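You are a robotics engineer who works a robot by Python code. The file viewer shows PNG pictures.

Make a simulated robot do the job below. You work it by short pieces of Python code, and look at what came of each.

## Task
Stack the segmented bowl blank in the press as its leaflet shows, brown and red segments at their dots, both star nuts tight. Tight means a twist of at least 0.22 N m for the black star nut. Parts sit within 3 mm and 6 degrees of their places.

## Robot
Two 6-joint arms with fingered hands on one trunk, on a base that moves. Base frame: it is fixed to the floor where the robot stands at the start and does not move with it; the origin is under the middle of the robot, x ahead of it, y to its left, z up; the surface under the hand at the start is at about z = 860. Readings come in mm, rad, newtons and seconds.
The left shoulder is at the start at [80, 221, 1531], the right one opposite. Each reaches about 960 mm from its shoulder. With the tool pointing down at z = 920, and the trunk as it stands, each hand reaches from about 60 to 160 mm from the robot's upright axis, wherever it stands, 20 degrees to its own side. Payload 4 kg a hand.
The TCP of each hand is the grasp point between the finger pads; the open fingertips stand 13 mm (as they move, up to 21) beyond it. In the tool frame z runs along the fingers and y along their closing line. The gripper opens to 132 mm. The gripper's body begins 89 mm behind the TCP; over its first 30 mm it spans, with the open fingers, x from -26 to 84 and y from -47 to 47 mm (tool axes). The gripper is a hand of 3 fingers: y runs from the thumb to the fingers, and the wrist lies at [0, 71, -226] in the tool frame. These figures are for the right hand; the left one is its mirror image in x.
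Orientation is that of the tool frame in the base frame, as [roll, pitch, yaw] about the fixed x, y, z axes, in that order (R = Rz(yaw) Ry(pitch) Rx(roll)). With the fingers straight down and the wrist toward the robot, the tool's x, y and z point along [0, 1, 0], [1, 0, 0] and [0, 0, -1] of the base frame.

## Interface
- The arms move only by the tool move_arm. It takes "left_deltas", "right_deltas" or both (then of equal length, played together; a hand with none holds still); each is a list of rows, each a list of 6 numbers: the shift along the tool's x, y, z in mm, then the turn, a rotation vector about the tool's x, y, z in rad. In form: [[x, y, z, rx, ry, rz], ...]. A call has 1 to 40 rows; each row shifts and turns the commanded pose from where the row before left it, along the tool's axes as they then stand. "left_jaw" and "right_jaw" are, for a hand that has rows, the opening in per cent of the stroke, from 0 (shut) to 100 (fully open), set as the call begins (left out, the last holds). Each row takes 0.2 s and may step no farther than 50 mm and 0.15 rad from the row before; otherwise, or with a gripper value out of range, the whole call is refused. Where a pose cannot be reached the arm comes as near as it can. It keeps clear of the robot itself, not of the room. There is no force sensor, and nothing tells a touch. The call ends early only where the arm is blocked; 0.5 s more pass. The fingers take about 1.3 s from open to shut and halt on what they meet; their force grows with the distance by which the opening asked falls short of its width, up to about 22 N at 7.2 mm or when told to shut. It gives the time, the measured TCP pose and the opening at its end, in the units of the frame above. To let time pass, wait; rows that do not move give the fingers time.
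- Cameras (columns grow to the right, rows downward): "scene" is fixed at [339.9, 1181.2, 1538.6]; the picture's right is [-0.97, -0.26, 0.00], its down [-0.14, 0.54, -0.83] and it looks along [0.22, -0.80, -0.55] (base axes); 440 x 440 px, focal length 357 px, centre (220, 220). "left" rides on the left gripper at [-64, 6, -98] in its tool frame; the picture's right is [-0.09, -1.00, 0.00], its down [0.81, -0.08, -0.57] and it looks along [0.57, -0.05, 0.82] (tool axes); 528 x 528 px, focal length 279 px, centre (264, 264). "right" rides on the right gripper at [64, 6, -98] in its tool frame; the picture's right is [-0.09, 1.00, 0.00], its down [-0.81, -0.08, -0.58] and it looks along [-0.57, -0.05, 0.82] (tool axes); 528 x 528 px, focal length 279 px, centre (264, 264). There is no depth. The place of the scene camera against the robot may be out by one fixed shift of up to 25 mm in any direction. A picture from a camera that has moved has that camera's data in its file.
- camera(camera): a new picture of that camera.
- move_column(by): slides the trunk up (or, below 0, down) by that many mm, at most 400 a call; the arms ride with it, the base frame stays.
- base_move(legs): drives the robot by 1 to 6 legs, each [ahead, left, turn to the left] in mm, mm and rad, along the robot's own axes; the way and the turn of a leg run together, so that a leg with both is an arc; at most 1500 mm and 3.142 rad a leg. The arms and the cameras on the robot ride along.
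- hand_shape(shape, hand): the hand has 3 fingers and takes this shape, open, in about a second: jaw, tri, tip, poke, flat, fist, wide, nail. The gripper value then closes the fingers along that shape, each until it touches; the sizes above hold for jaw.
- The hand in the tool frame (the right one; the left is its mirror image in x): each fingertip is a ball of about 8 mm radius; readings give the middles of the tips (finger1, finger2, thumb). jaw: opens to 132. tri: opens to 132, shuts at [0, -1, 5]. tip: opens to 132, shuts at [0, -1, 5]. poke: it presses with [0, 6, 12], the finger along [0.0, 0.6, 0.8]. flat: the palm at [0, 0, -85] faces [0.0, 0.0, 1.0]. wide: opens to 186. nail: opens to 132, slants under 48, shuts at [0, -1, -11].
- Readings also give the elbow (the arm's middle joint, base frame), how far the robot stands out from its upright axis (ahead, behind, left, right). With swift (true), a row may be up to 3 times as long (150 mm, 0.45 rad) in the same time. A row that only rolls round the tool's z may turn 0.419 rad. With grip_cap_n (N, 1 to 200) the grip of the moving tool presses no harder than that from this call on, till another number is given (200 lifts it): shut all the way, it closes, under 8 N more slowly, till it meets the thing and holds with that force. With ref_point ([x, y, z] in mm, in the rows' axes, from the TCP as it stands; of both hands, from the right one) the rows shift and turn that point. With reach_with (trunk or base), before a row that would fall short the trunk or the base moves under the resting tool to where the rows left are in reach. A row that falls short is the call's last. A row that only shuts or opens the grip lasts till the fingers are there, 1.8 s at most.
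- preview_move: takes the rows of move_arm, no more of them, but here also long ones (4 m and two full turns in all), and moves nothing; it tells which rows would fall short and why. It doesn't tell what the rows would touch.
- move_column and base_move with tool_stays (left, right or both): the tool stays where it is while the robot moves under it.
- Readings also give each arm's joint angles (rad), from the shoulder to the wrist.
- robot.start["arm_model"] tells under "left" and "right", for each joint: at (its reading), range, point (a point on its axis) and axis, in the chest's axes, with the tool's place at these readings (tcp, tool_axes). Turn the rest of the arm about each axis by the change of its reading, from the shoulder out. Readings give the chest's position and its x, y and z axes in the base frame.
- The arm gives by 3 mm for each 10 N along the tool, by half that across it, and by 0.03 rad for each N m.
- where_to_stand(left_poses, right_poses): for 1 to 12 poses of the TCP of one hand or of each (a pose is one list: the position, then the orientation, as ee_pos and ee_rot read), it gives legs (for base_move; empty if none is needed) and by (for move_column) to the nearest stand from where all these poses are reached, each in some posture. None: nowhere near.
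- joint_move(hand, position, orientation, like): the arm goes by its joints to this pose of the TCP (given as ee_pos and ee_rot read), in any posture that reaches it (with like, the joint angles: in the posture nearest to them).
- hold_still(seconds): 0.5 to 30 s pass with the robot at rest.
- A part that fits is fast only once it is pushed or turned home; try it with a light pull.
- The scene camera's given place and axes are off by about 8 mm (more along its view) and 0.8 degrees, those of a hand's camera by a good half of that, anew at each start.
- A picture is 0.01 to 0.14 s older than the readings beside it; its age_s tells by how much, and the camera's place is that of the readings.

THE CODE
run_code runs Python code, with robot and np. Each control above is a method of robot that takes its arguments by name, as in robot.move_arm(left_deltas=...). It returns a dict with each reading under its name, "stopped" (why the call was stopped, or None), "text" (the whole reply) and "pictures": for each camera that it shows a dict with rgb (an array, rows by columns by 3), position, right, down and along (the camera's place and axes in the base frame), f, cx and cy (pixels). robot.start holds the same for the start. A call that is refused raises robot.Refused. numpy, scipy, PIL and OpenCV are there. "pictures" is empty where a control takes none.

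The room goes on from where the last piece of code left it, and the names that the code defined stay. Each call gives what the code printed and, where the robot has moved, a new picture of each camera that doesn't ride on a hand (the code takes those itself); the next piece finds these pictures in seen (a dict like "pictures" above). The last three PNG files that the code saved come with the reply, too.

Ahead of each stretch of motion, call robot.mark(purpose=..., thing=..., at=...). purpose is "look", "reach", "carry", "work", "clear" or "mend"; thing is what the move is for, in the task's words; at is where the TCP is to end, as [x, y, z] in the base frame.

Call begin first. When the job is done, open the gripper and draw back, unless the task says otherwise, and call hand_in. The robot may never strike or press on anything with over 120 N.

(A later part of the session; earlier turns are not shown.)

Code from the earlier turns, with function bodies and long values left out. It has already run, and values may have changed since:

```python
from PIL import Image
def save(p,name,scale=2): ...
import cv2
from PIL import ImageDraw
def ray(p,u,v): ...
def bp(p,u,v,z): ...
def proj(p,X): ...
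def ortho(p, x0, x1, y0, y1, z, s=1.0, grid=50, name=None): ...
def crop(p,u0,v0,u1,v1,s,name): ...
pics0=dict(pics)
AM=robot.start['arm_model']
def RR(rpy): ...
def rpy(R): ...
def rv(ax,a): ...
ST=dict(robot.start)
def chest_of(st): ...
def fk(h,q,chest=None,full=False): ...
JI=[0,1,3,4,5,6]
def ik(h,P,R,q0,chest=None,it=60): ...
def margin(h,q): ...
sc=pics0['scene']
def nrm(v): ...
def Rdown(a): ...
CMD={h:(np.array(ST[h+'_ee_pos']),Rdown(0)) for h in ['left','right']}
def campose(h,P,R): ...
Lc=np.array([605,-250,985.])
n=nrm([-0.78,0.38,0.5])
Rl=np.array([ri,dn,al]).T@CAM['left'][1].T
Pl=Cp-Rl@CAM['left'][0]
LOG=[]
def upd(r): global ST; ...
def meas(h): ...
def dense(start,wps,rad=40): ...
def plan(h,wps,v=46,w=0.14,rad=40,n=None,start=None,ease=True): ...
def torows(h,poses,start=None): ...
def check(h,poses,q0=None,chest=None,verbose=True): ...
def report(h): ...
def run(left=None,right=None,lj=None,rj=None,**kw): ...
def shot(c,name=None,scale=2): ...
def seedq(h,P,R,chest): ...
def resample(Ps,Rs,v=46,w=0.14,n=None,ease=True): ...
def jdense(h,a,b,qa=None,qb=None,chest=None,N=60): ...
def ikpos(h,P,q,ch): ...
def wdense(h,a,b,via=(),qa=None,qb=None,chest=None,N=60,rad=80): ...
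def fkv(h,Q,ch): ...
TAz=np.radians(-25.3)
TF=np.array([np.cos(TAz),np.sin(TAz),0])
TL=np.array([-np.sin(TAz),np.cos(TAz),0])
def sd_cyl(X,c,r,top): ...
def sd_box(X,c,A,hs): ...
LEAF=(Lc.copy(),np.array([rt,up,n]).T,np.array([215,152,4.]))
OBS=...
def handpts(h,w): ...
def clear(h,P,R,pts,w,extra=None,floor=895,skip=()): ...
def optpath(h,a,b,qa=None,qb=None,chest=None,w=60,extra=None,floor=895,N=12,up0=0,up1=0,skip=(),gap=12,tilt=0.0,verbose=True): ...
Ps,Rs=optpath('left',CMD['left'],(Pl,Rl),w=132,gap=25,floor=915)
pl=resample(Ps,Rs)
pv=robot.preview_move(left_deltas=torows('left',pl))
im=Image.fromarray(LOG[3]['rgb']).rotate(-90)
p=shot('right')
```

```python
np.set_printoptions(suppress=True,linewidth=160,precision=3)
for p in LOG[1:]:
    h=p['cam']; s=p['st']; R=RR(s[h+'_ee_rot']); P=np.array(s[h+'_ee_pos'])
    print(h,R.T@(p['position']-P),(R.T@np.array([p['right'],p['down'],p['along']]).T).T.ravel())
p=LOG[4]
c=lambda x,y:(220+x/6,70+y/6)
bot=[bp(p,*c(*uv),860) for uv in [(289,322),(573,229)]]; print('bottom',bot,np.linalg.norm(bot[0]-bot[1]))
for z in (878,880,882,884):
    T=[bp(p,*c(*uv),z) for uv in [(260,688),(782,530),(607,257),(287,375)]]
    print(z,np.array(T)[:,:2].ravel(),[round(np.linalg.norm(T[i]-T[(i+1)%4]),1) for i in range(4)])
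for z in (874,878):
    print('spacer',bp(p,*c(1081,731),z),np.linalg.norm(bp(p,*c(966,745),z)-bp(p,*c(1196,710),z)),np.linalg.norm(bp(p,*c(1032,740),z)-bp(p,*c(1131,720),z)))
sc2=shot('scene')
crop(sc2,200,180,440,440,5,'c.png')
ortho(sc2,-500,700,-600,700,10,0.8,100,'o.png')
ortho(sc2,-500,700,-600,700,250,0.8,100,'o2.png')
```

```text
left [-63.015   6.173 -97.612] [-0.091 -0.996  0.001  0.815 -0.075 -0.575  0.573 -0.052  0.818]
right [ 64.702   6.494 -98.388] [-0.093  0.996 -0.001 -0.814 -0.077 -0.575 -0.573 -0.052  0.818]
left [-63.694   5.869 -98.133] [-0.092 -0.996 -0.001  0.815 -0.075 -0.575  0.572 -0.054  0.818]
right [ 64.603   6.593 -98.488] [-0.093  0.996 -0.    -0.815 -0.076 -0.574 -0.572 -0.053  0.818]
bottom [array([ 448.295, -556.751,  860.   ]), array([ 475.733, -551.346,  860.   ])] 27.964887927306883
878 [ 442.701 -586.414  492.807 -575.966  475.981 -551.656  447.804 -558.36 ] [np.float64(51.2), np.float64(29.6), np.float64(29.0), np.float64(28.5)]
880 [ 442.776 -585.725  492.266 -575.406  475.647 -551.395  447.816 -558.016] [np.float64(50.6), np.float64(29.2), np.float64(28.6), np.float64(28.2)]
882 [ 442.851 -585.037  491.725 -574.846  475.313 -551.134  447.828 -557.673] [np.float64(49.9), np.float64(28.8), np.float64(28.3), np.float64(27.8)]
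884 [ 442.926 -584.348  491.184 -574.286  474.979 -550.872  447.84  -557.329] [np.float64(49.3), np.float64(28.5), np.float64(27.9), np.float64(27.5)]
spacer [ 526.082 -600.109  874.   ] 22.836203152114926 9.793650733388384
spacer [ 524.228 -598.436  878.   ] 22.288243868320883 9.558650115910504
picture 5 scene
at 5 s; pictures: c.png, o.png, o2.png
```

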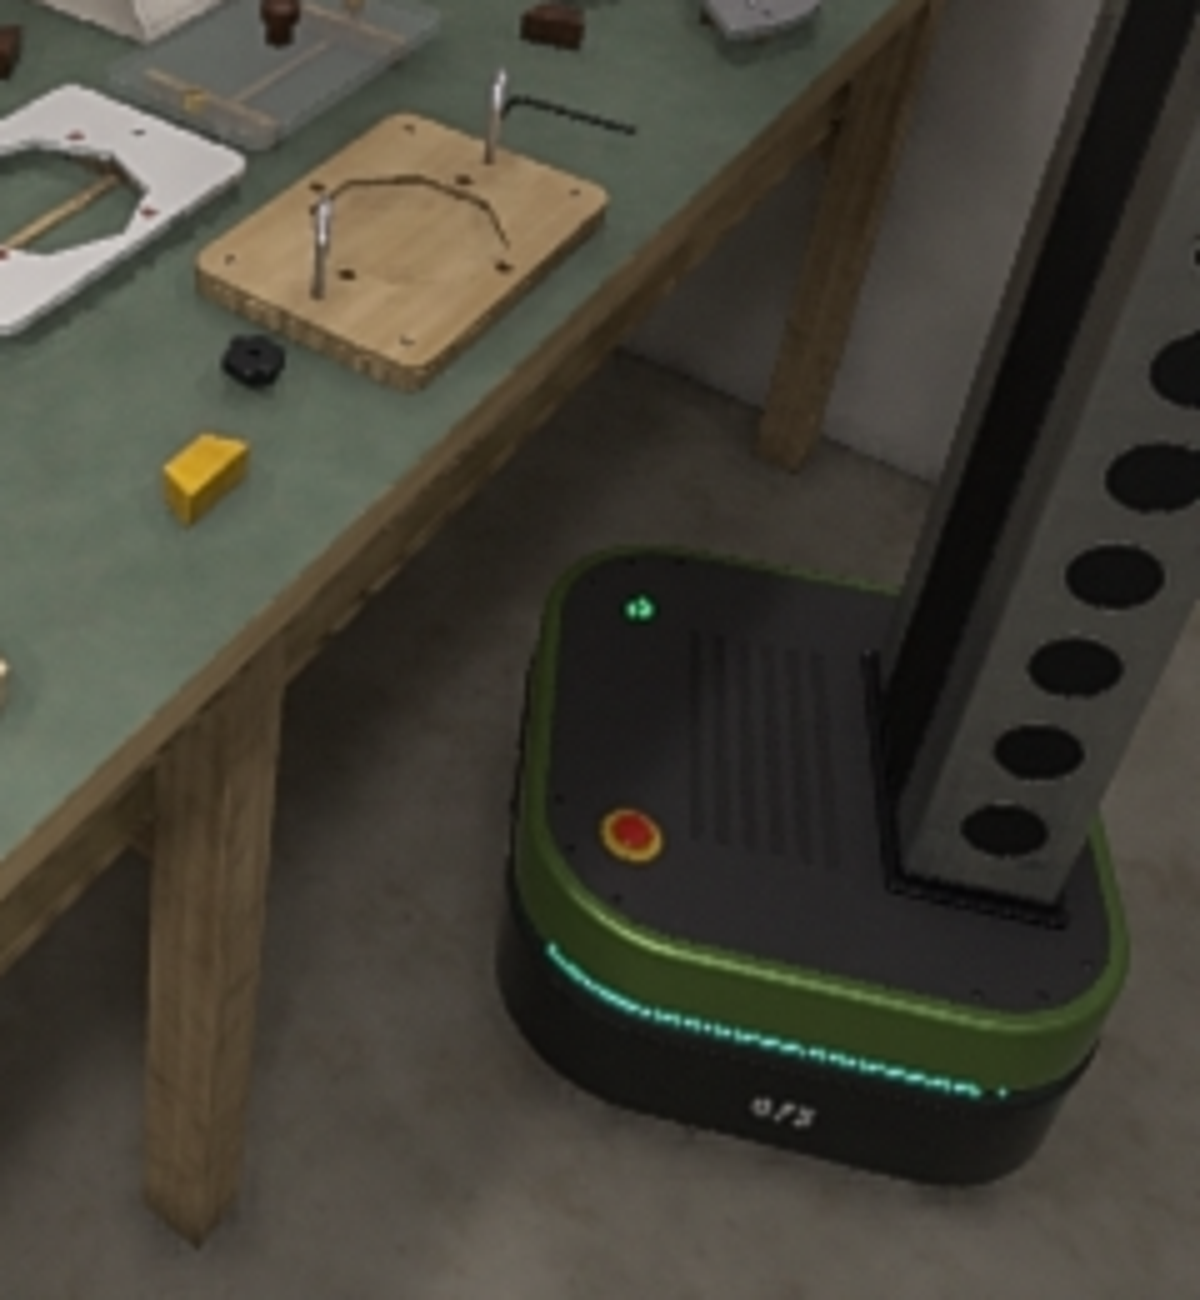

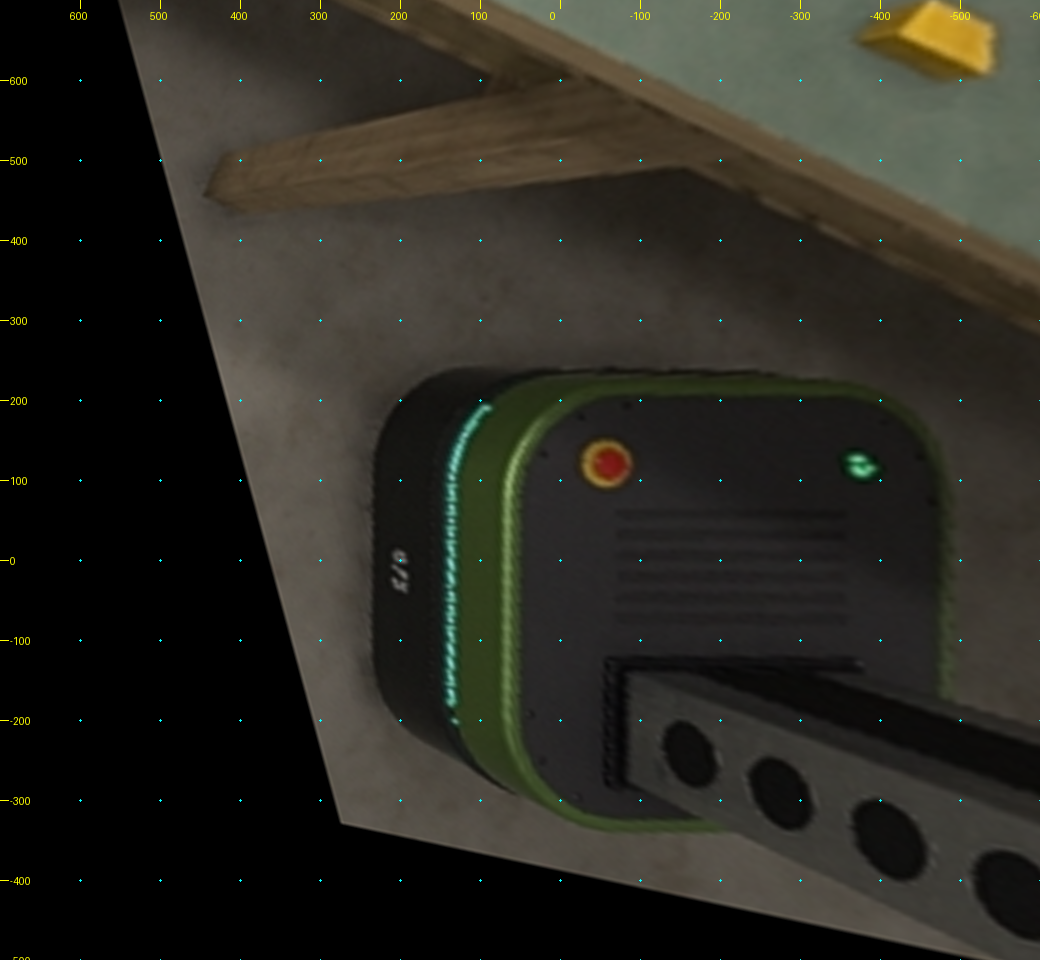

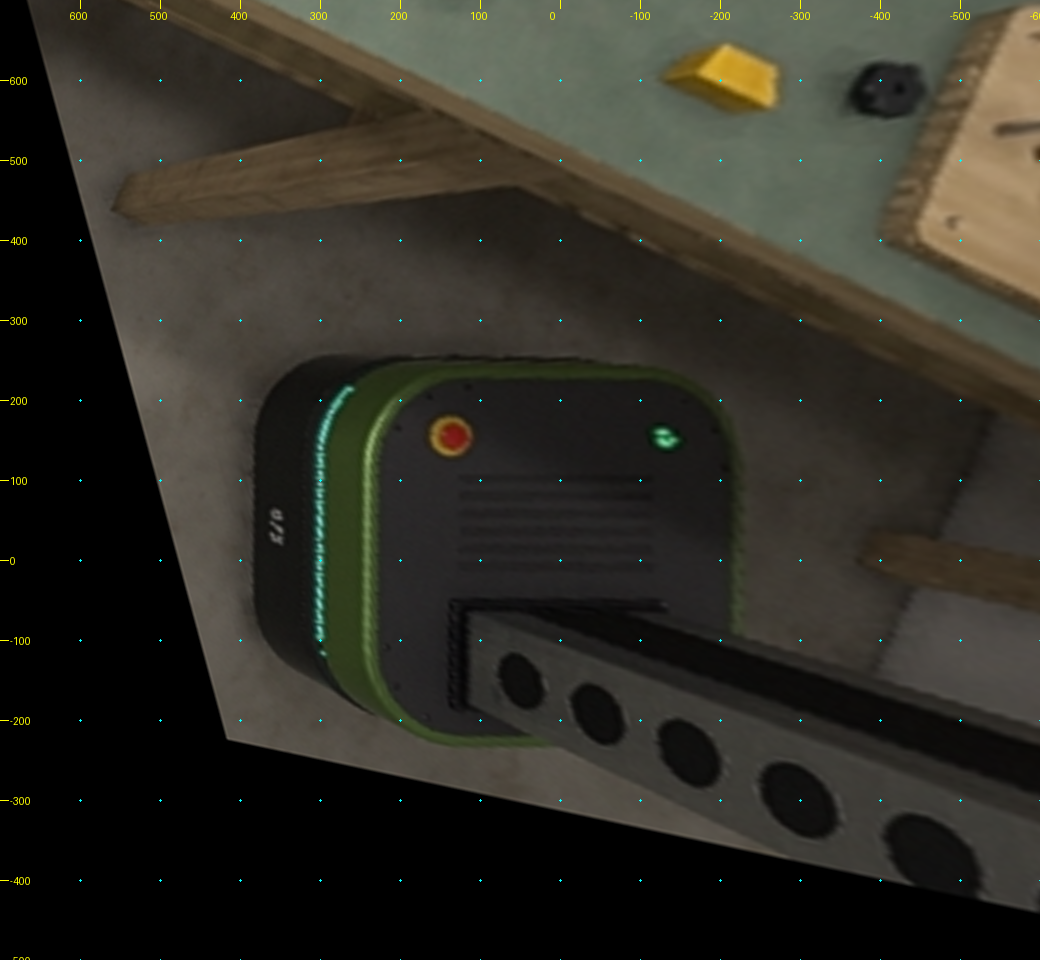

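```python
p=LOG[1]
oc=np.array([(527,297),(685,319),(753,433),(712,546),(606,601),(492,590),(409,515),(413,392)])/2
for z in (882,886,890):
    O=np.array([bp(p,*uv,z) for uv in oc]); c0=O.mean(0); print(z,c0,np.linalg.norm(O-c0,axis=1).round(1),np.linalg.norm(bp(p,373,117,z)-bp(p,232,315,z)))
# average several scene pictures to lower the grain
acc=[robot.camera(camera='scene')['pictures']['scene']['rgb'].astype(float) for i in range(8)]
scA=dict(sc2); scA['rgb']=np.mean(acc,0).round().astype(np.uint8)
items={'B2':(931,553),'B3':(600,570),'B4':(320,757),'M1':(958,373),'M2':(578,947),'M3':(506,1014),'M4':(169,800),'R1':(908,384),'R2':(1016,408),'R3':(377,650),'R4':(257,725),'Y1':(1011,388),'Y2':(537,588),'Y3':(723,826),'Y4':(213,846),'S2':(137,765),'N1':(752,756),'N2':(950,396)}
W=Image.new('RGB',(6*260,3*260))
for i,(k,(u,v)) in enumerate(items.items()):
    u=int(u/3);v=int(v/3)
    im=Image.fromarray(scA['rgb']).crop((u-13,v-13,u+13,v+13)).resize((260,260),Image.BICUBIC); ImageDraw.Draw(im).text((3,3),k,fill=(255,255,255)); W.paste(im,((i%6)*260,(i//6)*260))
W.save('c.png')
crop(LOG[4],130,320,300,460,8,'c2.png')
```

```text
882 [631.426 240.49  882.   ] [72.7 72.2 72.2 73.7 72.4 72.3 73.1 72. ] 205.9311934320916
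886 [632.027 238.232 886.   ] [71.2 70.8 70.8 72.2 70.9 70.9 71.7 70.5] 201.82897842348416
890 [632.628 235.973 890.   ] [69.8 69.3 69.3 70.8 69.5 69.5 70.2 69.1] 197.7267634148768
at 5 s; pictures: c.png, c2.png
```

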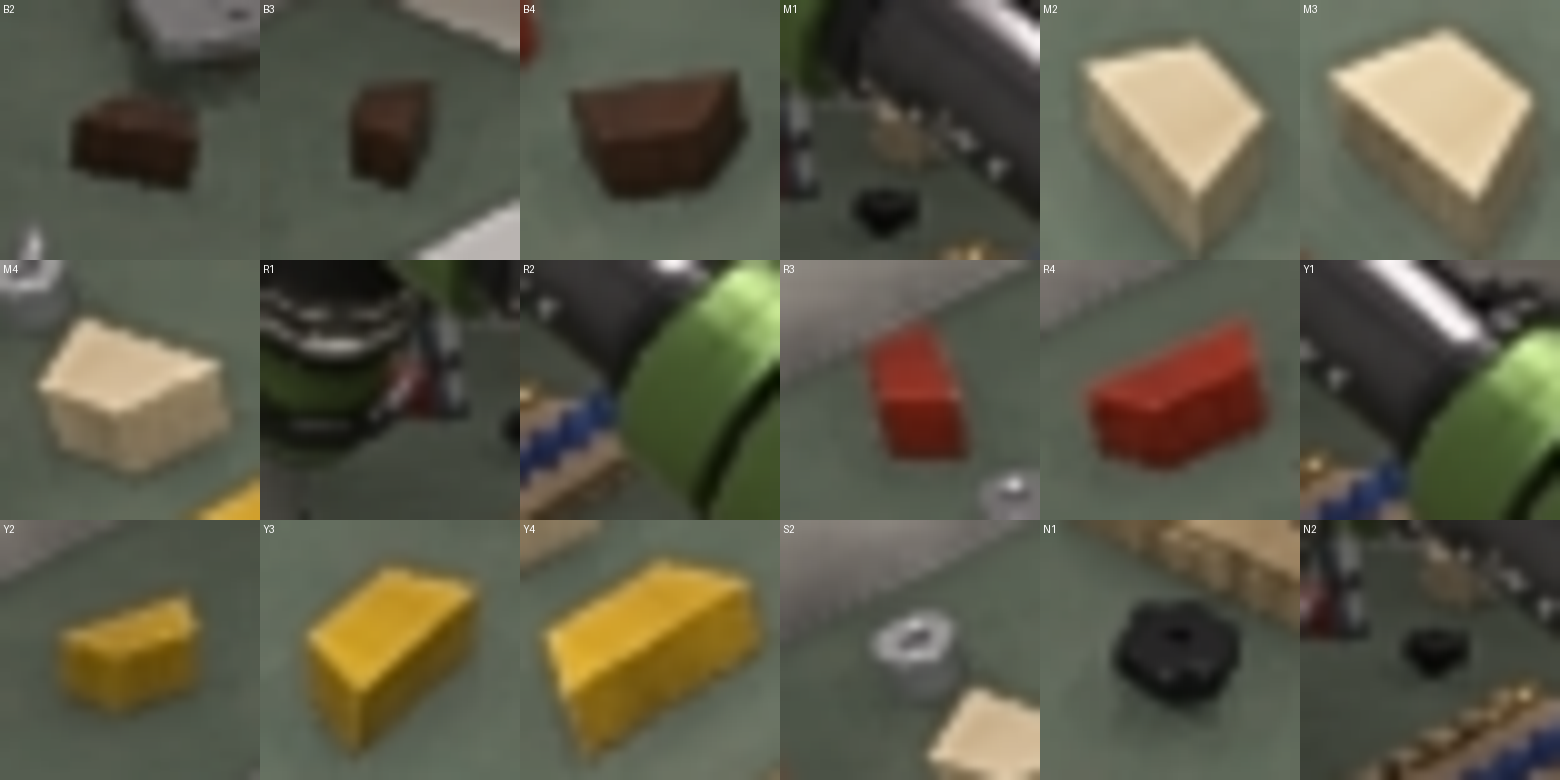

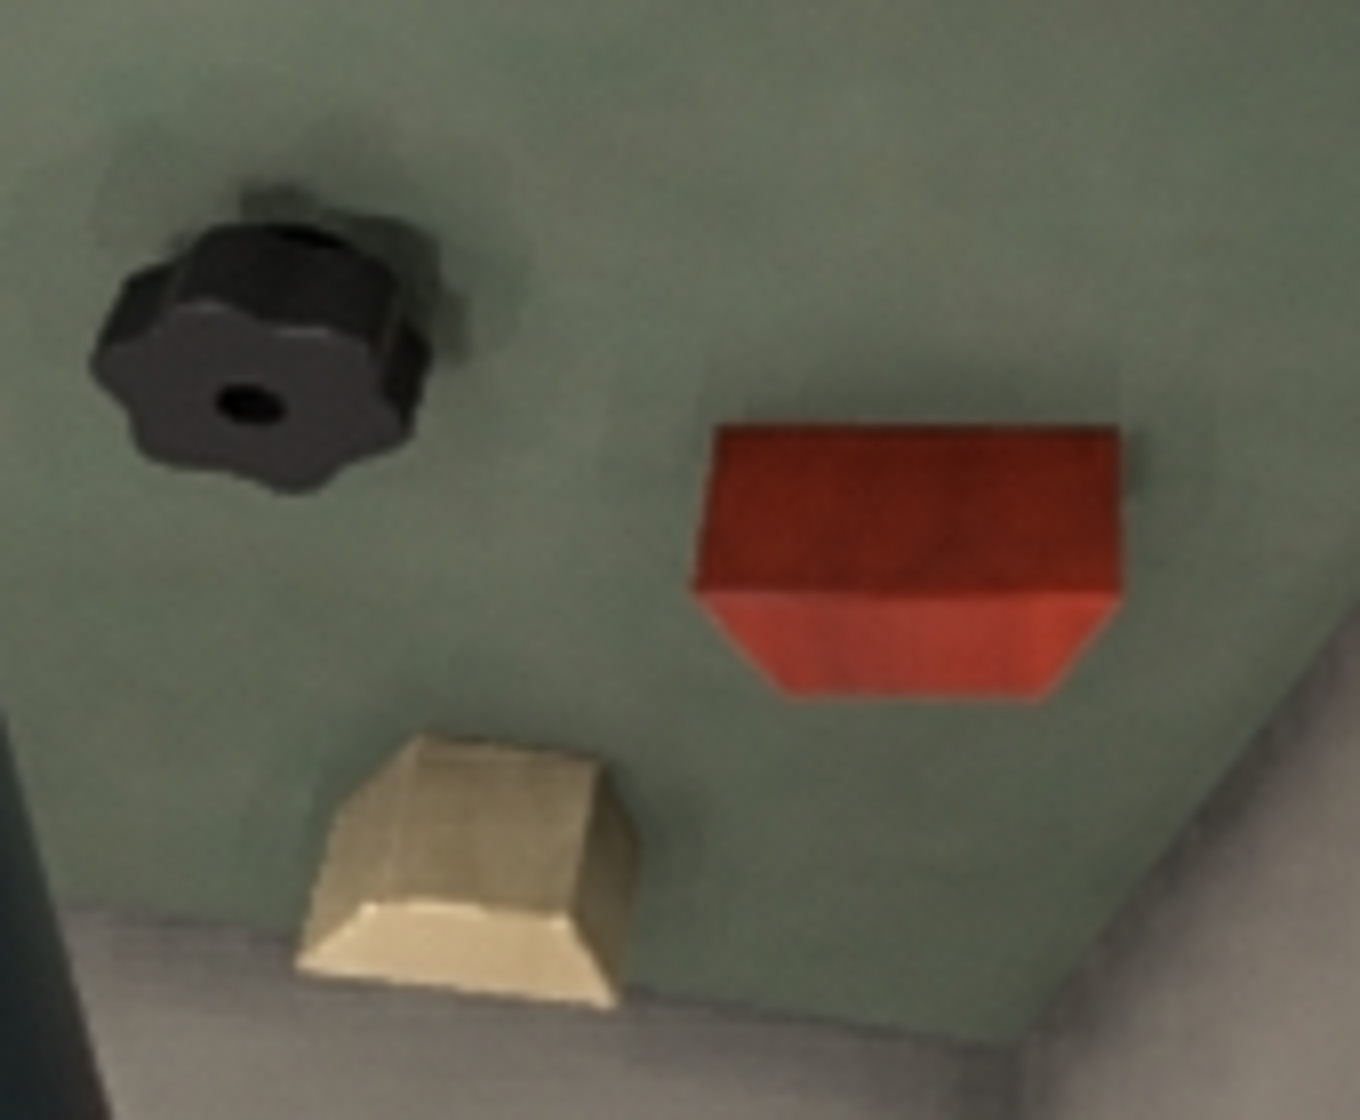

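```python
from scipy.optimize import minimize
T225=np.tan(np.pi/8)
DIM={'lo':dict(ao=60.,w=26.,h=22.),'up':dict(ao=64.,w=20.,h=22.)}
def kind(k): return 'lo' if k[0] in 'BM' else 'up'
def segverts(x,y,phi,z,d):
    ao,w,h=d['ao'],d['w'],d['h']; lo=ao*T225; li=(ao-w)*T225
    L=np.array([(w/2,-lo),(w/2,lo),(-w/2,li),(-w/2,-li)]); c,s=np.cos(np.radians(phi)),np.sin(np.radians(phi))
    B=np.c_[x+c*L[:,0]-s*L[:,1],y+s*L[:,0]+c*L[:,1],np.full(4,z)]
    return np.vstack([B,B+[0,0,h]])
FACES=[(4,5,6,7),(0,1,5,4),(1,2,6,5),(2,3,7,6),(3,0,4,7),(3,2,1,0)]
def visfaces(p,V):
    return [i for i,f in enumerate(FACES) if np.cross(V[f[1]]-V[f[0]],V[f[2]]-V[f[1]])@(p['position']-V[f[0]])>0]
def rc_cost(p,V,box,blur=0.6,ss=6):
    u0,v0,u1,v1=box; uv=(proj(p,V)[0]-[u0,v0])*ss-0.5
    A=[]
    for i in visfaces(p,V):
        m=np.zeros(((v1-v0)*ss,(u1-u0)*ss),np.uint8); cv2.fillConvexPoly(m,np.round(uv[list(FACES[i])]*16).astype(np.int32),255,cv2.LINE_AA,4)
        m=cv2.resize(m.astype(np.float32)/255,(u1-u0,v1-v0),interpolation=cv2.INTER_AREA); A.append(cv2.GaussianBlur(m,(0,0),blur).ravel())
    A=np.array(A).T; s=A.sum(1); A=A/np.maximum(s,1)[:,None]
    I=p['rgb'][v0:v1,u0:u1].reshape(-1,3).astype(float)
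    bg=np.median(np.vstack([p['rgb'][v0,u0:u1],p['rgb'][v1-1,u0:u1],p['rgb'][v0:v1,u0],p['rgb'][v0:v1,u1-1]]),0)
    Y=I-(1-A.sum(1))[:,None]*bg
    c=np.linalg.solve(A.T@A+1e-3*np.eye(A.shape[1]),A.T@Y); r=Y-A@c
    # weigh hue more than brightness (shadows)
    r2=r-0.6*np.outer(r@nrm(bg),nrm(bg))
    return np.sqrt((r2**2).sum(1)+25).mean()
def roughfit(p,uv,d,z=860,starts=range(0,360,45),xy=None):
    c=bp(p,*uv,z+d['h']/2) if xy is None else np.r_[xy,z+d['h']/2]
    u,zz=proj(p,c); r=int(38*p['f']/zz)+2; H,W=p['rgb'].shape[:2]
    box=(max(0,int(u[0])-r),max(0,int(u[1])-r),min(W,int(u[0])+r),min(H,int(u[1])+r)); ss=6 if r<25 else 2
    res=[]
    for a in starts:
        x0=np.array([c[0],c[1],a]); s=minimize(lambda x:rc_cost(p,segverts(*x,z,d),box,ss=ss),x0,method='Nelder-Mead',options=dict(initial_simplex=np.vstack([x0,x0+np.diag([4,4,20])]),xatol=0.2,fatol=0.002,maxfev=160))
        res.append((s.fun,s.x))
    res.sort(key=lambda t:t[0]); return res
SEG={}
for k,(u,v) in items.items():
    if k[0] in 'SN': continue
    p=pics0['scene'] if k in('M1','R1','R2','Y1') else scA
    res=roughfit(p,(u/3,v/3),DIM[kind(k)]); b=res[0]; b[1][2]=(b[1][2]+180)%360-180
    alt=[r for r in res if abs((r[1][2]-b[1][2]+180)%360-180)>25][0]
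    SEG[k]=b[1]; print(k,b[1].round(1),round(b[0],2),'alt',alt[1].round(0),round(alt[0],2))
for k,uv in [('B1',(305,147)),('M1',(188,429)),('R1',(243,390))]:
    res=roughfit(LOG[4],uv,DIM[kind(k)]); print(k,res[0]); SEG[k]=res[0][1]; SEG[k][2]=(SEG[k][2]+180)%360-180
print(bp(LOG[4],161.4,370.5,878),bp(scA,137/3,762/3,876),bp(scA,752/3,750/3,878))
```

```text
B2 [ 317.6 -119.    76.8] 9.4 alt [ 316. -119.  311.] 9.61
B3 [ 729.6   35.3 -172.3] 7.55 alt [729.  33.   9.] 7.96
B4 [879.3 472.6 -63.3] 7.43 alt [882. 472. 155.] 8.78
M1 [ 316.  -868.4 -109.3] 10.3 alt [ 316. -871.  113.] 10.51
M2 [553.8 631.9  52.2] 7.07 alt [554. 633. 236.] 9.37
M3 [584.5 708.   63.2] 8.28 alt [585. 709. 242.] 10.92
M4 [986.1 566.4 -98.2] 13.74 alt [983. 566.  81.] 15.27
R1 [ 401.8 -789.2  -89.9] 8.43 alt [ 396. -790.   49.] 8.75
R2 [ 210.7 -706.3  -72.2] 15.68 alt [ 211. -722.  218.] 15.72
R3 [ 918.9  279.4 -138.8] 11.2 alt [918. 279.  41.] 11.54
R4 [965.5 440.7 -33. ] 8.66 alt [969. 443. 142.] 10.12
Y1 [ 218.7 -802.9    3.3] 14.38 alt [ 220. -806.  171.] 14.44
Y2 [787.1 101.2 -40. ] 7.85 alt [792. 104. 132.] 8.87
Y3 [476.  463.5 154.1] 8.53 alt [474. 463. 334.] 10.12
Y4 [910.  607.8 156.5] 11.77 alt [907. 604. 324.] 13.61
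B1 (np.float64(9.585346028114516), array([ 465.038, -567.255,  281.031]))
M1 (np.float64(10.234435674743331), array([ 320.488, -893.676,  250.451]))
R1 (np.float64(8.732847002789779), array([ 400.763, -811.623,   84.847]))
[ 326.618 -760.113  878.   ] [1045.475  528.56   876.   ] [468.782 355.88  878.   ]
at 5 s; pictures: none, as the robot has not moved
```

```python
def fl(X): X=np.asarray(X,float); return np.array([X[:2]@TF[:2],X[:2]@TL[:2]])
p=LOG[4]
for uv in [(525,104),(440,216),(300,398),(258,449),(200,443),(138,433),(2,411)]: print(uv,fl(bp(p,*uv,860)))
for uv in [(325,250),(387,277)]: print('floor',fl(bp(scA,*uv,0)))
for uv in [(30,256),(100,219),(180,178),(195,173)]: print('back',fl(bp(scA,*uv,860)))
# room corner line above the table
o,d=ray(p,253,520); o2,d2=ray(scA,324,0); A=np.array([d[:2],-d2[:2]]).T; t=np.linalg.solve(A,(o2-o)[:2]); print('corner',fl(o+t[0]*d))
for k,s in SEG.items(): print(k,fl(s).round(),round(s[2]+25.3))
ch=chest_of(ST)
for dz in (0,50,-100):
    c2=(ch[0]+[0,0,dz],ch[1]); print('trunk',dz)
    for k in ['B1','B2','B3','M1','M2','M3','R1','Y2','Y3']:
        s=SEG[k]; o=[]
        for h in ['left','right']:
            for rev in (0,180):
                b=seedq(h,np.array([s[0],s[1],880.]),Rdown(s[2]+rev),c2); o.append(f"{h[0]}{rev}:"+(f"{b[1]:.2f}" if b else '--'))
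        print(' ',k,*o)
```

```text
(525, 104) [ 775.591 -253.135]
(440, 216) [ 777.363 -325.531]
(300, 398) [ 781.355 -574.673]
(258, 449) [ 779.871 -722.075]
(200, 443) [ 695.45 -732.44]
(138, 433) [ 608.914 -732.042]
(2, 411) [ 442.584 -731.101]
floor [ 504.582 -729.289]
floor [  83.243 -732.065]
back [767.979 952.625]
back [781.129 701.75 ]
back [793.792 306.432]
back [778.642 232.062]
corner [ 791.578 -772.5  ]
B2 [338.  28.] 102
B3 [645. 344.] -147
B4 [593. 803.] -38
M1 [ 672. -671.] -84
M2 [231. 808.] 78
M3 [226. 890.] 89
M4 [649. 934.] -73
R1 [ 709. -563.] 110
R2 [ 492. -549.] -47
R3 [711. 645.] -114
R4 [684. 811.] -8
Y1 [ 541. -632.] 29
Y2 [668. 428.] -15
Y3 [232. 622.] 179
Y4 [563. 938.] 182
B1 [ 663. -314.] -54
trunk 0
  B1 l0:-- l180:-- r0:0.24 r180:0.79
  B2 l0:0.83 l180:0.02 r0:-0.02 r180:0.67
  B3 l0:-- l180:-- r0:-- r180:--
  M1 l0:-- l180:-- r0:-- r180:--
  M2 l0:-- l180:0.24 r0:-- r180:--
  M3 l0:-- l180:-- r0:-- r180:--
  R1 l0:-- l180:-- r0:-- r180:--
  Y2 l0:-- l180:-- r0:-- r180:--
  Y3 l0:0.76 l180:0.16 r0:-- r180:--
trunk 50
  B1 l0:-- l180:-- r0:-- r180:0.91
  B2 l0:0.95 l180:0.18 r0:0.11 r180:0.78
  B3 l0:-- l180:-- r0:-- r180:--
  M1 l0:-- l180:-- r0:-- r180:--
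  M2 l0:-- l180:-- r0:-- r180:--
  M3 l0:-- l180:-- r0:-- r180:--
  R1 l0:-- l180:-- r0:-- r180:--
  Y2 l0:-- l180:-- r0:-- r180:--
  Y3 l0:0.89 l180:0.33 r0:-- r180:--
trunk -100
  B1 l0:-- l180:-- r0:-0.16 r180:0.63
  B2 l0:0.59 l180:-0.23 r0:-0.27 r180:0.37
  B3 l0:0.47 l180:-- r0:0.27 r180:--
  M1 l0:-- l180:-- r0:-- r180:--
  M2 l0:-- l180:0.13 r0:-- r180:--
  M3 l0:-- l180:0.43 r0:-- r180:--
  R1 l0:-- l180:-- r0:0.70 r180:--
  Y2 l0:-- l180:-- r0:-- r180:--
  Y3 l0:0.52 l180:-0.11 r0:-- r180:--
at 5 s; pictures: none, as the robot has not moved
```

```python
OBS['wall']=lambda X:780-X@TF
OBS['wall2']=lambda X:X@TL+731
OBS['leaf']=lambda X:sd_box(X,*LEAF)-10
OBS['leafback']=lambda X:np.maximum(sd_box(X,np.array([665,-280,985.]),np.array([TF,TL,[0,0,1]]).T,np.array([100,212,125.])),(X-Lc)@n)-10
def stand(f,l,hd,dz):
    # hd: heading in deg relative to the table's normal
    a=TAz+np.radians(hd); return (f*TF+l*TL+np.array([0,0,1531.+dz])+5*np.array([np.cos(a),np.sin(a),0]),rv([0,0,1],a))
def feas(h,P,az,ch,w=45):
    R=Rdown(az); P=np.array(P,float); b=seedq(h,P,R,ch)
    if b is None: return None
    Pp,Rr,pts=fkv(h,b[0][None],ch); D=clear(h,Pp,Rr,pts,w,skip=('rod1','rod2','knob','glue'),floor=0)
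    return b[1],min(v.min() for v in D.values()),b[0],pts[0,3]
def fs(r): return '--' if r is None or r[0]<0 else f"{r[0]:.2f}/{min(r[1],99):.0f}"
def survey(ch,keys,z=880,slots=(-160,-115,-70,-25,20,65,110,155)):
    for k in keys:
        s=SEG[k]; print(' ',k,*[f"{h[0]}{rev}:"+fs(feas(h,[s[0],s[1],z],s[2]+rev,ch)) for h in ['left','right'] for rev in (0,180)])
    for h in ['left','right']:
        print('  press',h,*[f"{a}:"+fs(feas(h,[400+47*np.cos(np.radians(a)),190+47*np.sin(np.radians(a)),900],a,ch)).split('/')[0] for a in slots])
print('A 0'); survey(stand(0,-5,25.3,0),['B1','B2'])
print('A -170'); survey(stand(0,-5,25.3,-170),['B1','B3','M1','M2','M3','R1','R2','Y1','Y2','Y3'])
for st in [(-60,620,0,-200),(-70,680,0,-200),(-70,700,-15,-220)]:
    print('B',st); survey(stand(*st),['B3','B4','M2','M3','M4','R3','R4','Y2','Y3','Y4'])
```

```text
A 0
  B1 l0:-- l180:-- r0:0.24/20 r180:0.80/21
  B2 l0:0.82/99 l180:0.02/99 r0:-- r180:0.68/99
  press left -160:0.60 -115:0.41 -70:-- -25:-- 20:-- 65:0.02 110:0.46 155:0.54
  press right -160:0.71 -115:0.23 -70:0.69 -25:0.35 20:-- 65:-- 110:0.24 155:0.51
A -170
  B1 l0:-- l180:-- r0:-- r180:0.54/-35
  B3 l0:0.37/29 l180:-- r0:0.19/5 r180:--
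  M1 l0:-- l180:-- r0:-- r180:0.57/4
  M2 l0:-- l180:0.09/84 r0:-- r180:--
  M3 l0:-- l180:0.31/99 r0:-- r180:--
  R1 l0:-- l180:-- r0:0.58/23 r180:--
  R2 l0:-- l180:-- r0:-- r180:--
  Y1 l0:-- l180:-- r0:0.15/37 r180:0.32/10
  Y2 l0:-- l180:0.58/57 r0:-- r180:--
  Y3 l0:0.36/99 l180:-- r0:-- r180:--
  press left -160:0.14 -115:0.02 -70:-- -25:-- 20:-- 65:-- 110:0.07 155:0.13
  press right -160:0.48 -115:0.12 -70:0.31 -25:-- 20:-- 65:-- 110:-- 155:0.14
B (-60, 620, 0, -200)
  B3 l0:-- l180:-- r0:0.58/5 r180:0.04/21
  B4 l0:-- l180:0.48/28 r0:-- r180:0.31/28
  M2 l0:-- l180:-- r0:-- r180:0.12/47
  M3 l0:-- l180:-- r0:-- r180:0.24/82
  M4 l0:0.20/21 l180:0.33/-28 r0:-- r180:--
  R3 l0:-- l180:-- r0:-- r180:--
  R4 l0:-- l180:-- r0:-- r180:--
  Y2 l0:-- l180:-- r0:-- r180:0.21/57
  Y3 l0:0.21/99 l180:-- r0:0.21/99 r180:--
  Y4 l0:0.01/-11 l180:-- r0:-- r180:--
  press left -160:-- -115:-- -70:-- -25:-- 20:0.18 65:0.36 110:0.20 155:0.25
  press right -160:0.05 -115:-- -70:-- -25:-- 20:-- 65:-- 110:-- 155:--
B (-70, 680, 0, -200)
  B3 l0:-- l180:-- r0:0.66/5 r180:--
  B4 l0:-- l180:0.39/28 r0:-- r180:0.55/28
  M2 l0:-- l180:-- r0:-- r180:0.21/47
  M3 l0:-- l180:-- r0:-- r180:0.30/82
  M4 l0:0.18/21 l180:0.39/-28 r0:-- r180:--
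  R3 l0:-- l180:-- r0:0.28/-14 r180:--
  R4 l0:-- l180:-- r0:-- r180:--
  Y2 l0:-- l180:-- r0:-- r180:0.10/57
  Y3 l0:0.29/99 l180:-- r0:0.12/99 r180:--
  Y4 l0:-- l180:-- r0:0.46/23 r180:--
  press left -160:0.07 -115:-- -70:-- -25:0.07 20:0.29 65:0.35 110:0.24 155:0.33
  press right -160:-- -115:-- -70:-- -25:-- 20:-- 65:-- 110:0.01 155:0.01
B (-70, 700, -15, -220)
  B3 l0:-- l180:-- r0:0.74/5 r180:--
  B4 l0:-- l180:0.35/28 r0:-- r180:--
  M2 l0:-- l180:-- r0:-- r180:0.31/47
  M3 l0:-- l180:-- r0:-- r180:0.39/82
  M4 l0:-- l180:0.23/-28 r0:-- r180:--
  R3 l0:-- l180:-- r0:-- r180:--
  R4 l0:-- l180:-- r0:-- r180:--
  Y2 l0:-- l180:-- r0:-- r180:0.12/57
  Y3 l0:0.16/99 l180:-- r0:0.17/99 r180:--
  Y4 l0:-- l180:-- r0:-- r180:--
  press left -160:-- -115:-- -70:-- -25:-- 20:0.23 65:0.24 110:0.30 155:0.21
  press right -160:-- -115:-- -70:-- -25:-- 20:-- 65:-- 110:0.10 155:0.09
at 5 s; pictures: none, as the robot has not moved
```

```python
GEO={}
for h in ['left','right']:
    m=AM[h]; at=np.array(m['at']); I3=(np.zeros(3),np.eye(3))
    q=at.copy(); q[4:]=0
    p,r,pts,axs=fk(h,q,I3,True)
    S=np.array(m['point'][1]);E=np.array(m['point'][3]);Wc=np.array(m['point'][5])
    a1=nrm(m['axis'][0]); zu=a1*np.sign(a1[2]); a2=nrm(m['axis'][1]); fw=nrm(np.cross(zu,a2))
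    GEO[h]=dict(S=S,zu=zu,fw=fw,lf=np.cross(zu,fw),s1=np.sign(a1[2]),L1=np.linalg.norm(E-S),L2=np.linalg.norm(Wc-E),
       e1=np.arctan2((E-S)@zu,(E-S)@fw),e2=np.arctan2((Wc-E)@zu,(Wc-E)@fw),wt=r.T@(pts[5]-p),R0=r,a1=a1,a2=a2,a5=axs[4],a6=axs[5],a7=axs[6],at=at)
    print(h,GEO[h]['wt'],axs[4]@axs[6],GEO[h]['L1'],GEO[h]['L2'])
def rvv(a,th):
    K=np.array([[0,-a[2],a[1]],[a[2],0,-a[0]],[-a[1],a[0],0]]); th=th[:,None,None]; return np.eye(3)+np.sin(th)*K+(1-np.cos(th))*(K@K)
wrap=lambda a:(a+np.pi)%(2*np.pi)-np.pi
def aik(h,P,R,cp,cR):
    # P (N,3), R (N,3,3), cp (N,3) or (3,), cR (3,3)
    g=GEO[h]; P=(np.atleast_2d(P)-cp)@cR; R=cR.T@np.broadcast_to(R,(len(P),3,3))
    d=P+R@g['wt']-g['S']; az=np.arctan2(d@g['lf'],d@g['fw']); r=np.hypot(d@g['lf'],d@g['fw']); z=d@g['zu']; D=np.hypot(r,z)
    L1,L2=g['L1'],g['L2']; ok=D<L1+L2-4
    al=np.arccos(np.clip((L1**2+D**2-L2**2)/(2*L1*D),-1,1)); be=np.arccos(np.clip((L2**2+D**2-L1**2)/(2*L2*D),-1,1)); e=np.arctan2(z,r)
    d2=e-al-g['e1']; d24=e+be-g['e2']
    Ra=rvv(g['zu'],az)@rvv(g['a2'],d24)
    M=np.swapaxes(Ra,1,2)@R@g['R0'].T
    B=np.array([g['a5'],g['a6'],np.cross(g['a5'],g['a6'])]).T; M=B.T@M@B
    q6=-np.arccos(np.clip(M[:,0,0],-1,1)); q5=np.arctan2(-M[:,1,0],M[:,2,0]); q7=np.arctan2(-M[:,0,1],-M[:,0,2])*np.sign(g['a5']@g['a7'])
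    Q=np.c_[g['at'][0]+g['s1']*az,g['at'][1]+d2,0*az,g['at'][3]+d24-d2,q5,q6,q7]; Q[:,0]=wrap(Q[:,0])
    rg=np.array(AM[h]['range']); mg=np.minimum(Q-rg[:,0],rg[:,1]-Q)[:,JI].min(1); mg=np.minimum(mg,(L1+L2-4-D)/60); 
    return Q,mg
for h in ['left','right']:
    print(aik(h,*meas(h),*chest_of(ST)),ST[h+'_joint angles'])
def basegap(f,l,hd):
    a=np.radians(hd); c,s=np.cos(a),np.sin(a); g=[]
    for (pf,pl) in [(227,540),(227,590),(277,540),(277,590),(227,565),(227,-630),(227,-680)]:
        x=(pf-f)*c+(pl-l)*s; y=-(pf-f)*s+(pl-l)*c; q=np.abs([x,y])-125; g.append(np.linalg.norm(np.maximum(q,0))-120)
    col=153-(f-50*c+130*abs(s))
    return min(g),col
ALLP=dict({k:(v[0],v[1],880,v[2]) for k,v in SEG.items()})
def statscore(f,l,hd,dzs=(50,0,-50,-100,-150,-200,-250)):
    cp,cR=stand(f,l,hd,0); out={}
    for h in ['left','right']:
        keys=[(k,rev) for k in ALLP for rev in (0,180) if WOK[(h,k,rev)]]
        P=np.array([ALLP[k][:3] for k,rev in keys]); R=np.array([Rdown(ALLP[k][3]+rev) for k,rev in keys])
        M=np.array([aik(h,P,R,cp+[0,0,dz],cR)[1] for dz in dzs])
        for j,(k,rev) in enumerate(keys):
            okz=[dz for dz,m in zip(dzs,M[:,j]) if m>0.05]
            if okz: out.setdefault(k,[]).append((h[0],rev,max(okz),min(okz)))
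        azs=np.arange(-160,200,45); P=np.array([[400+47*np.cos(np.radians(a)),190+47*np.sin(np.radians(a)),900] for a in azs]); R=np.array([Rdown(a) for a in azs])
        out['press'+h[0]]=[(dz,[int(a) for a,m in zip(azs,aik(h,P,R,cp+[0,0,dz],cR)[1]) if m>0.05]) for dz in (50,-50,-150)]
    return out
WOK={}
for h in ['left','right']:
    for k in ALLP:
        for rev in (0,180):
            D=clear(h,np.array([ALLP[k][:3]]),Rdown(ALLP[k][3]+rev)[None],None,45,floor=0,skip=('rod1','rod2','knob','glue')); WOK[(h,k,rev)]=min(v.min() for v in D.values())>2
print([k for k,v in WOK.items() if not v])
for st in [(0,-5,25.3),(80,-60,25),(100,880,0),(100,900,-15),(120,260,0)]:
    print(st,basegap(*st))
    for k,v in statscore(*st).items(): print('   ',k,v)
```

```text
left [   0.055   70.756 -225.634] 1.000058690857408 376.86429918473306 344.2073502992056
right [   0.031   70.743 -225.625] 0.999994594586274 376.8820637812312 344.07557309405155
(array([[-0.637,  0.051, -0.   ,  1.845,  0.348, -1.548, -0.298]]), array([0.459])) [-0.642, 0.045, 0.0, 1.857, 0.346, -1.552, -0.295]
(array([[ 0.71 ,  0.573,  0.   ,  0.903, -0.48 , -2.001, -0.794]]), array([0.006])) [0.712, 0.559, 0.0, 0.937, -0.483, -2.014, -0.805]
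[('left', 'M1', 0), ('left', 'M4', 180), ('left', 'R1', 0), ('left', 'R1', 180), ('left', 'R3', 180), ('left', 'R4', 0), ('left', 'Y2', 0), ('left', 'Y4', 0), ('right', 'M1', 0), ('right', 'M4', 180), ('right', 'R1', 180), ('right', 'R3', 0), ('right', 'R3', 180), ('right', 'R4', 0), ('right', 'Y2', 0), ('right', 'Y4', 180)]
(0, -5, 25.3) (np.float64(293.9337118140875), np.float64(142.6476052427039))
    B2 [('l', 0, 50, -250), ('l', 180, 50, 50), ('r', 0, 50, 50), ('r', 180, 50, -200)]
    B3 [('l', 0, -100, -250), ('r', 0, -100, -250)]
    M2 [('l', 180, 0, -250)]
    M3 [('l', 180, -150, -250)]
    Y2 [('l', 180, -200, -250)]
    Y3 [('l', 0, 50, -250), ('l', 180, 50, 0)]
    pressl [(50, [-160, -115, -70, 65, 110, 155]), (-50, [-160, -115, 110, 155]), (-150, [-160, -115, 110, 155])]
    M1 [('r', 180, -200, -250)]
    R1 [('r', 0, -100, -250)]
    R2 [('r', 0, 0, 0)]
    Y1 [('r', 0, -100, -200), ('r', 180, -50, -250)]
    B1 [('r', 180, 50, -250)]
    pressr [(50, [-160, -115, -70, 155]), (-50, [-160, -115, -70, -25, 110, 155]), (-150, [-160, -115, -70, 155])]
(80, -60, 25) (np.float64(322.4302234576333), np.float64(63.37501532554157))
    B2 [('l', 0, 50, -250), ('l', 180, 50, 50), ('r', 180, 50, -200)]
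    B3 [('l', 0, 0, -250), ('r', 0, -100, -250)]
    M3 [('l', 180, -200, -250)]
    Y2 [('l', 180, -50, -250)]
    Y3 [('l', 0, 50, -250), ('l', 180, 50, -50)]
    pressl [(50, [-160, -115, -70, 110, 155]), (-50, [-160, -115, 110, 155]), (-150, [-160, -115, 155])]
    M1 [('r', 180, 0, -250)]
    R1 [('r', 0, 50, -250)]
    R2 [('r', 180, 50, 50)]
    Y1 [('r', 0, 50, -150), ('r', 180, 50, -200)]
    B1 [('r', 0, 50, 50), ('r', 180, 50, -250)]
    pressr [(50, [-160, -70]), (-50, [-160, -70, -25, 155]), (-150, [-160, -70, -25, 155])]
(100, 880, 0) (np.float64(45.01212076693034), np.float64(103.0))
    M2 [('l', 0, 50, -200), ('r', 180, 50, -100)]
    M3 [('l', 0, 50, -150), ('r', 180, 50, -150)]
    M4 [('l', 0, 0, 0), ('r', 0, 50, -250)]
    R4 [('l', 180, 50, -250), ('r', 180, 50, -250)]
    Y3 [('l', 0, 50, -200), ('l', 180, 50, -100), ('r', 180, 50, 50)]
    Y4 [('l', 180, 50, 50), ('r', 0, 50, -250)]
    pressl [(50, []), (-50, []), (-150, [65])]
    B3 [('r', 0, 0, -250), ('r', 180, -50, -100)]
    B4 [('r', 0, 50, 0), ('r', 180, 50, -250)]
    Y2 [('r', 180, 50, -200)]
    pressr [(50, [-160, -25, 20, 65, 110, 155]), (-50, [20, 65, 110, 155]), (-150, [20, 65, 110])]
(100, 900, -15) (np.float64(41.587846586551734), np.float64(67.64981545112572))
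    B4 [('l', 0, 50, 50), ('r', 0, 0, 0), ('r', 180, 50, -250)]
    M2 [('l', 0, 50, -200), ('r', 180, 50, -150)]
    M4 [('l', 0, 50, 0), ('r', 0, -50, -250)]
    R3 [('l', 0, -250, -250)]
    R4 [('l', 180, 50, -250), ('r', 180, 50, -250)]
    Y3 [('l', 0, 50, -150), ('l', 180, 50, -150), ('r', 0, 50, -100)]
    pressl [(50, []), (-50, []), (-150, [])]
    B2 [('r', 0, -50, -50)]
    B3 [('r', 0, -50, -250), ('r', 180, -150, -150)]
    M3 [('r', 180, 50, -150)]
    Y2 [('r', 180, 50, -100)]
    Y4 [('r', 0, 50, -250)]
    pressr [(50, [-160, -25, 20, 65, 110, 155]), (-50, [20, 65, 110, 155]), (-150, [20, 65, 110, 155])]
(120, 260, 0) (np.float64(35.0), np.float64(83.0))
    B3 [('l', 0, 50, -250), ('l', 180, 50, 0)]
    B4 [('l', 0, 50, -100), ('l', 180, 50, -250)]
    M2 [('l', 180, 50, -50)]
    M4 [('l', 0, -50, -250)]
    R3 [('l', 0, 50, -250)]
    R4 [('l', 180, 0, -250)]
    Y2 [('l', 180, 50, -50), ('r', 180, 0, -250)]
    Y3 [('l', 180, 50, -50), ('r', 0, -50, -250), ('r', 180, -50, -200)]
    Y4 [('l', 180, -100, -100)]
    pressl [(50, [-160, 20, 65, 110]), (-50, [20, 65, 110]), (-150, [])]
    B2 [('r', 0, 50, -150), ('r', 180, 50, 0)]
    R2 [('r', 180, -50, -250)]
    B1 [('r', 180, 50, -250)]
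    pressr [(50, [-160, -115, -70, -25, 110, 155]), (-50, [-160, -115, -70, 155]), (-150, [-160, -115, -70])]
at 5 s; pictures: none, as the robot has not moved
```

```python
ALLP['S2']=(1045,529,872,0)
LEFTI=['B3','B4','M2','M3','M4','R3','R4','Y2','Y4']
def tilts(R,ang=6):
    return [R]+[R@rv([np.cos(t),np.sin(t),0],np.radians(ang)) for t in np.arange(0,6.28,np.pi/2)]
cands={}
for h in ['left','right']:
    L=[]
    for k in LEFTI:
        for rev in (0,180):
            for ti,R in enumerate(tilts(Rdown(ALLP[k][3]+rev))):
                D=clear(h,np.array([ALLP[k][:3]]),R[None],None,45,floor=0,skip=('rod1','rod2','knob','glue'))
                if min(v.min() for v in D.values())>4: L.append((k,rev,ti,ALLP[k][:3],R))
    for a in range(0,360,20):
        R=Rdown(a); D=clear(h,np.array([ALLP['S2'][:3]]),R[None],None,45,floor=0)
        if min(v.min() for v in D.values())>4: L.append(('S2',0,0,ALLP['S2'][:3],R))
    for a in np.arange(-160,200,22.5):
        L.append(('P',a,0,(400+50*np.cos(np.radians(a)),190+50*np.sin(np.radians(a)),910),Rdown(a)))
    cands[h]=(np.array([x[0] for x in L]),np.array([x[1] for x in L]),np.array([x[2] for x in L]),np.array([x[3] for x in L],float),np.array([x[4] for x in L]))
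res=[]
dzs=(50,0,-50,-100,-150,-200,-250)
for f in range(-90,151,30):
  for l in range(150,1001,50):
    for hd in range(-60,61,15):
        g=basegap(f,l,hd)
        if g[0]<25 or g[1]<45: continue
        cp,cR=stand(f,l,hd,0)
        for h in ['left','right']:
            K,REV,TI,P,R=cands[h]
            M=np.array([aik(h,P,R,cp+[0,0,dz],cR)[1] for dz in dzs])>0.05
            keys=LEFTI+['S2']
            okk=np.array([[M[i][K==k].any() for k in keys] for i in range(len(dzs))])
            pr=M[:,K=='P'].sum(1)
            if okk.any(0).sum()>=len(keys)-1:
                res.append((h,f,l,hd,okk.any(0).sum(),okk.sum(1),pr,[k for k,o in zip(keys,okk.any(0)) if not o]))
for h in ['left','right']:
    rr=sorted([r for r in res if r[0]==h],key=lambda r:-(r[4]*10+max(r[5]*3+r[6])+0.3*r[6].max()))
    for r in rr[:14]: print(r)
```

```text
('left', -60, 700, -45, np.int64(10), array([7, 8, 8, 9, 7, 6, 5]), array([12, 15, 10,  7,  6,  5,  4]), [])
('left', -90, 650, -45, np.int64(10), array([5, 9, 8, 9, 9, 7, 7]), array([15, 10,  8,  7,  6,  5,  4]), [])
('left', -90, 700, -60, np.int64(10), array([7, 8, 9, 9, 8, 7, 7]), array([15,  9,  8,  7,  6,  5,  4]), [])
('left', -60, 750, -60, np.int64(10), array([8, 8, 8, 9, 7, 7, 5]), array([12, 12, 10,  8,  7,  5,  4]), [])
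('left', -60, 800, -60, np.int64(10), array([7, 8, 7, 7, 6, 5, 5]), array([10, 12, 10,  8,  8,  6,  5]), [])
('left', -30, 800, -60, np.int64(10), array([8, 8, 7, 7, 6, 5, 5]), array([10, 12, 10,  9,  7,  5,  5]), [])
('left', -90, 500, -30, np.int64(10), array([3, 5, 9, 9, 8, 7, 6]), array([12, 10,  8,  8,  6,  5,  2]), [])
('left', -90, 750, -60, np.int64(10), array([6, 8, 8, 9, 8, 7, 5]), array([11, 11,  8,  7,  6,  5,  4]), [])
('left', -90, 550, -30, np.int64(10), array([4, 6, 7, 9, 9, 8, 7]), array([12,  9,  8,  7,  6,  5,  4]), [])
('left', -90, 600, -30, np.int64(10), array([4, 6, 8, 8, 9, 7, 7]), array([12, 10,  8,  7,  6,  5,  4]), [])
('left', -90, 700, -45, np.int64(10), array([6, 6, 8, 8, 9, 6, 5]), array([10, 12,  9,  8,  6,  6,  4]), [])
('left', -60, 650, -30, np.int64(10), array([6, 6, 8, 8, 9, 6, 5]), array([10, 12,  9,  8,  6,  6,  4]), [])
('left', -60, 750, -45, np.int64(10), array([7, 6, 7, 7, 5, 5, 5]), array([ 9, 10, 12,  9,  7,  6,  5]), [])
('left', -30, 700, -30, np.int64(10), array([7, 5, 7, 7, 5, 5, 5]), array([ 9, 10, 12,  9,  7,  6,  5]), [])
('right', 120, 1000, 0, np.int64(10), array([ 9,  9, 10, 10,  8,  7,  6]), array([14, 10,  9,  8,  7,  5,  4]), [])
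('right', 150, 1000, 0, np.int64(10), array([ 9, 10,  9,  9,  8,  7,  6]), array([14, 10,  8,  7,  6,  5,  4]), [])
('right', 120, 900, 0, np.int64(10), array([10, 10, 10, 10,  8,  7,  7]), array([11, 10,  8,  8,  6,  6,  1]), [])
('right', 150, 900, 0, np.int64(10), array([10, 10, 10, 10,  8,  7,  7]), array([11, 10,  8,  7,  6,  4,  0]), [])
('right', 90, 950, 0, np.int64(10), array([ 8, 10, 10, 10,  9,  7,  7]), array([13, 10,  9,  7,  6,  5,  3]), [])
('right', 120, 950, 0, np.int64(10), array([ 9, 10, 10, 10,  9,  7,  7]), array([12, 10,  8,  8,  6,  6,  2]), [])
('right', 150, 950, 0, np.int64(10), array([ 9, 10, 10, 10,  7,  7,  6]), array([12, 10,  8,  7,  5,  5,  3]), [])
('right', 60, 950, 0, np.int64(10), array([ 7,  8, 10, 10,  9,  7,  7]), array([13,  9,  8,  6,  6,  5,  4]), [])
('right', 90, 1000, 0, np.int64(10), array([ 8,  9,  9, 10,  8,  8,  6]), array([13, 11,  9,  8,  6,  5,  4]), [])
('right', 0, 900, 15, np.int64(10), array([ 6,  8, 10, 10, 10,  7,  7]), array([12,  8,  8,  6,  6,  4,  4]), [])
('right', 120, 950, -15, np.int64(10), array([ 7,  8, 10, 10,  9,  7,  7]), array([12,  9,  8,  6,  6,  4,  4]), [])
('right', 30, 1000, 15, np.int64(10), array([ 7,  9,  9, 10,  7,  7,  5]), array([ 8, 11,  7,  6,  5,  4,  4]), [])
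('right', 60, 950, 15, np.int64(10), array([ 9,  9, 10, 10,  8,  7,  6]), array([11,  6,  5,  5,  4,  4,  1]), [])
('right', 60, 1000, 15, np.int64(10), array([ 8,  9,  9, 10,  7,  6,  5]), array([ 7, 11,  6,  5,  5,  3,  3]), [])
at 5 s; pictures: none, as the robot has not moved
```

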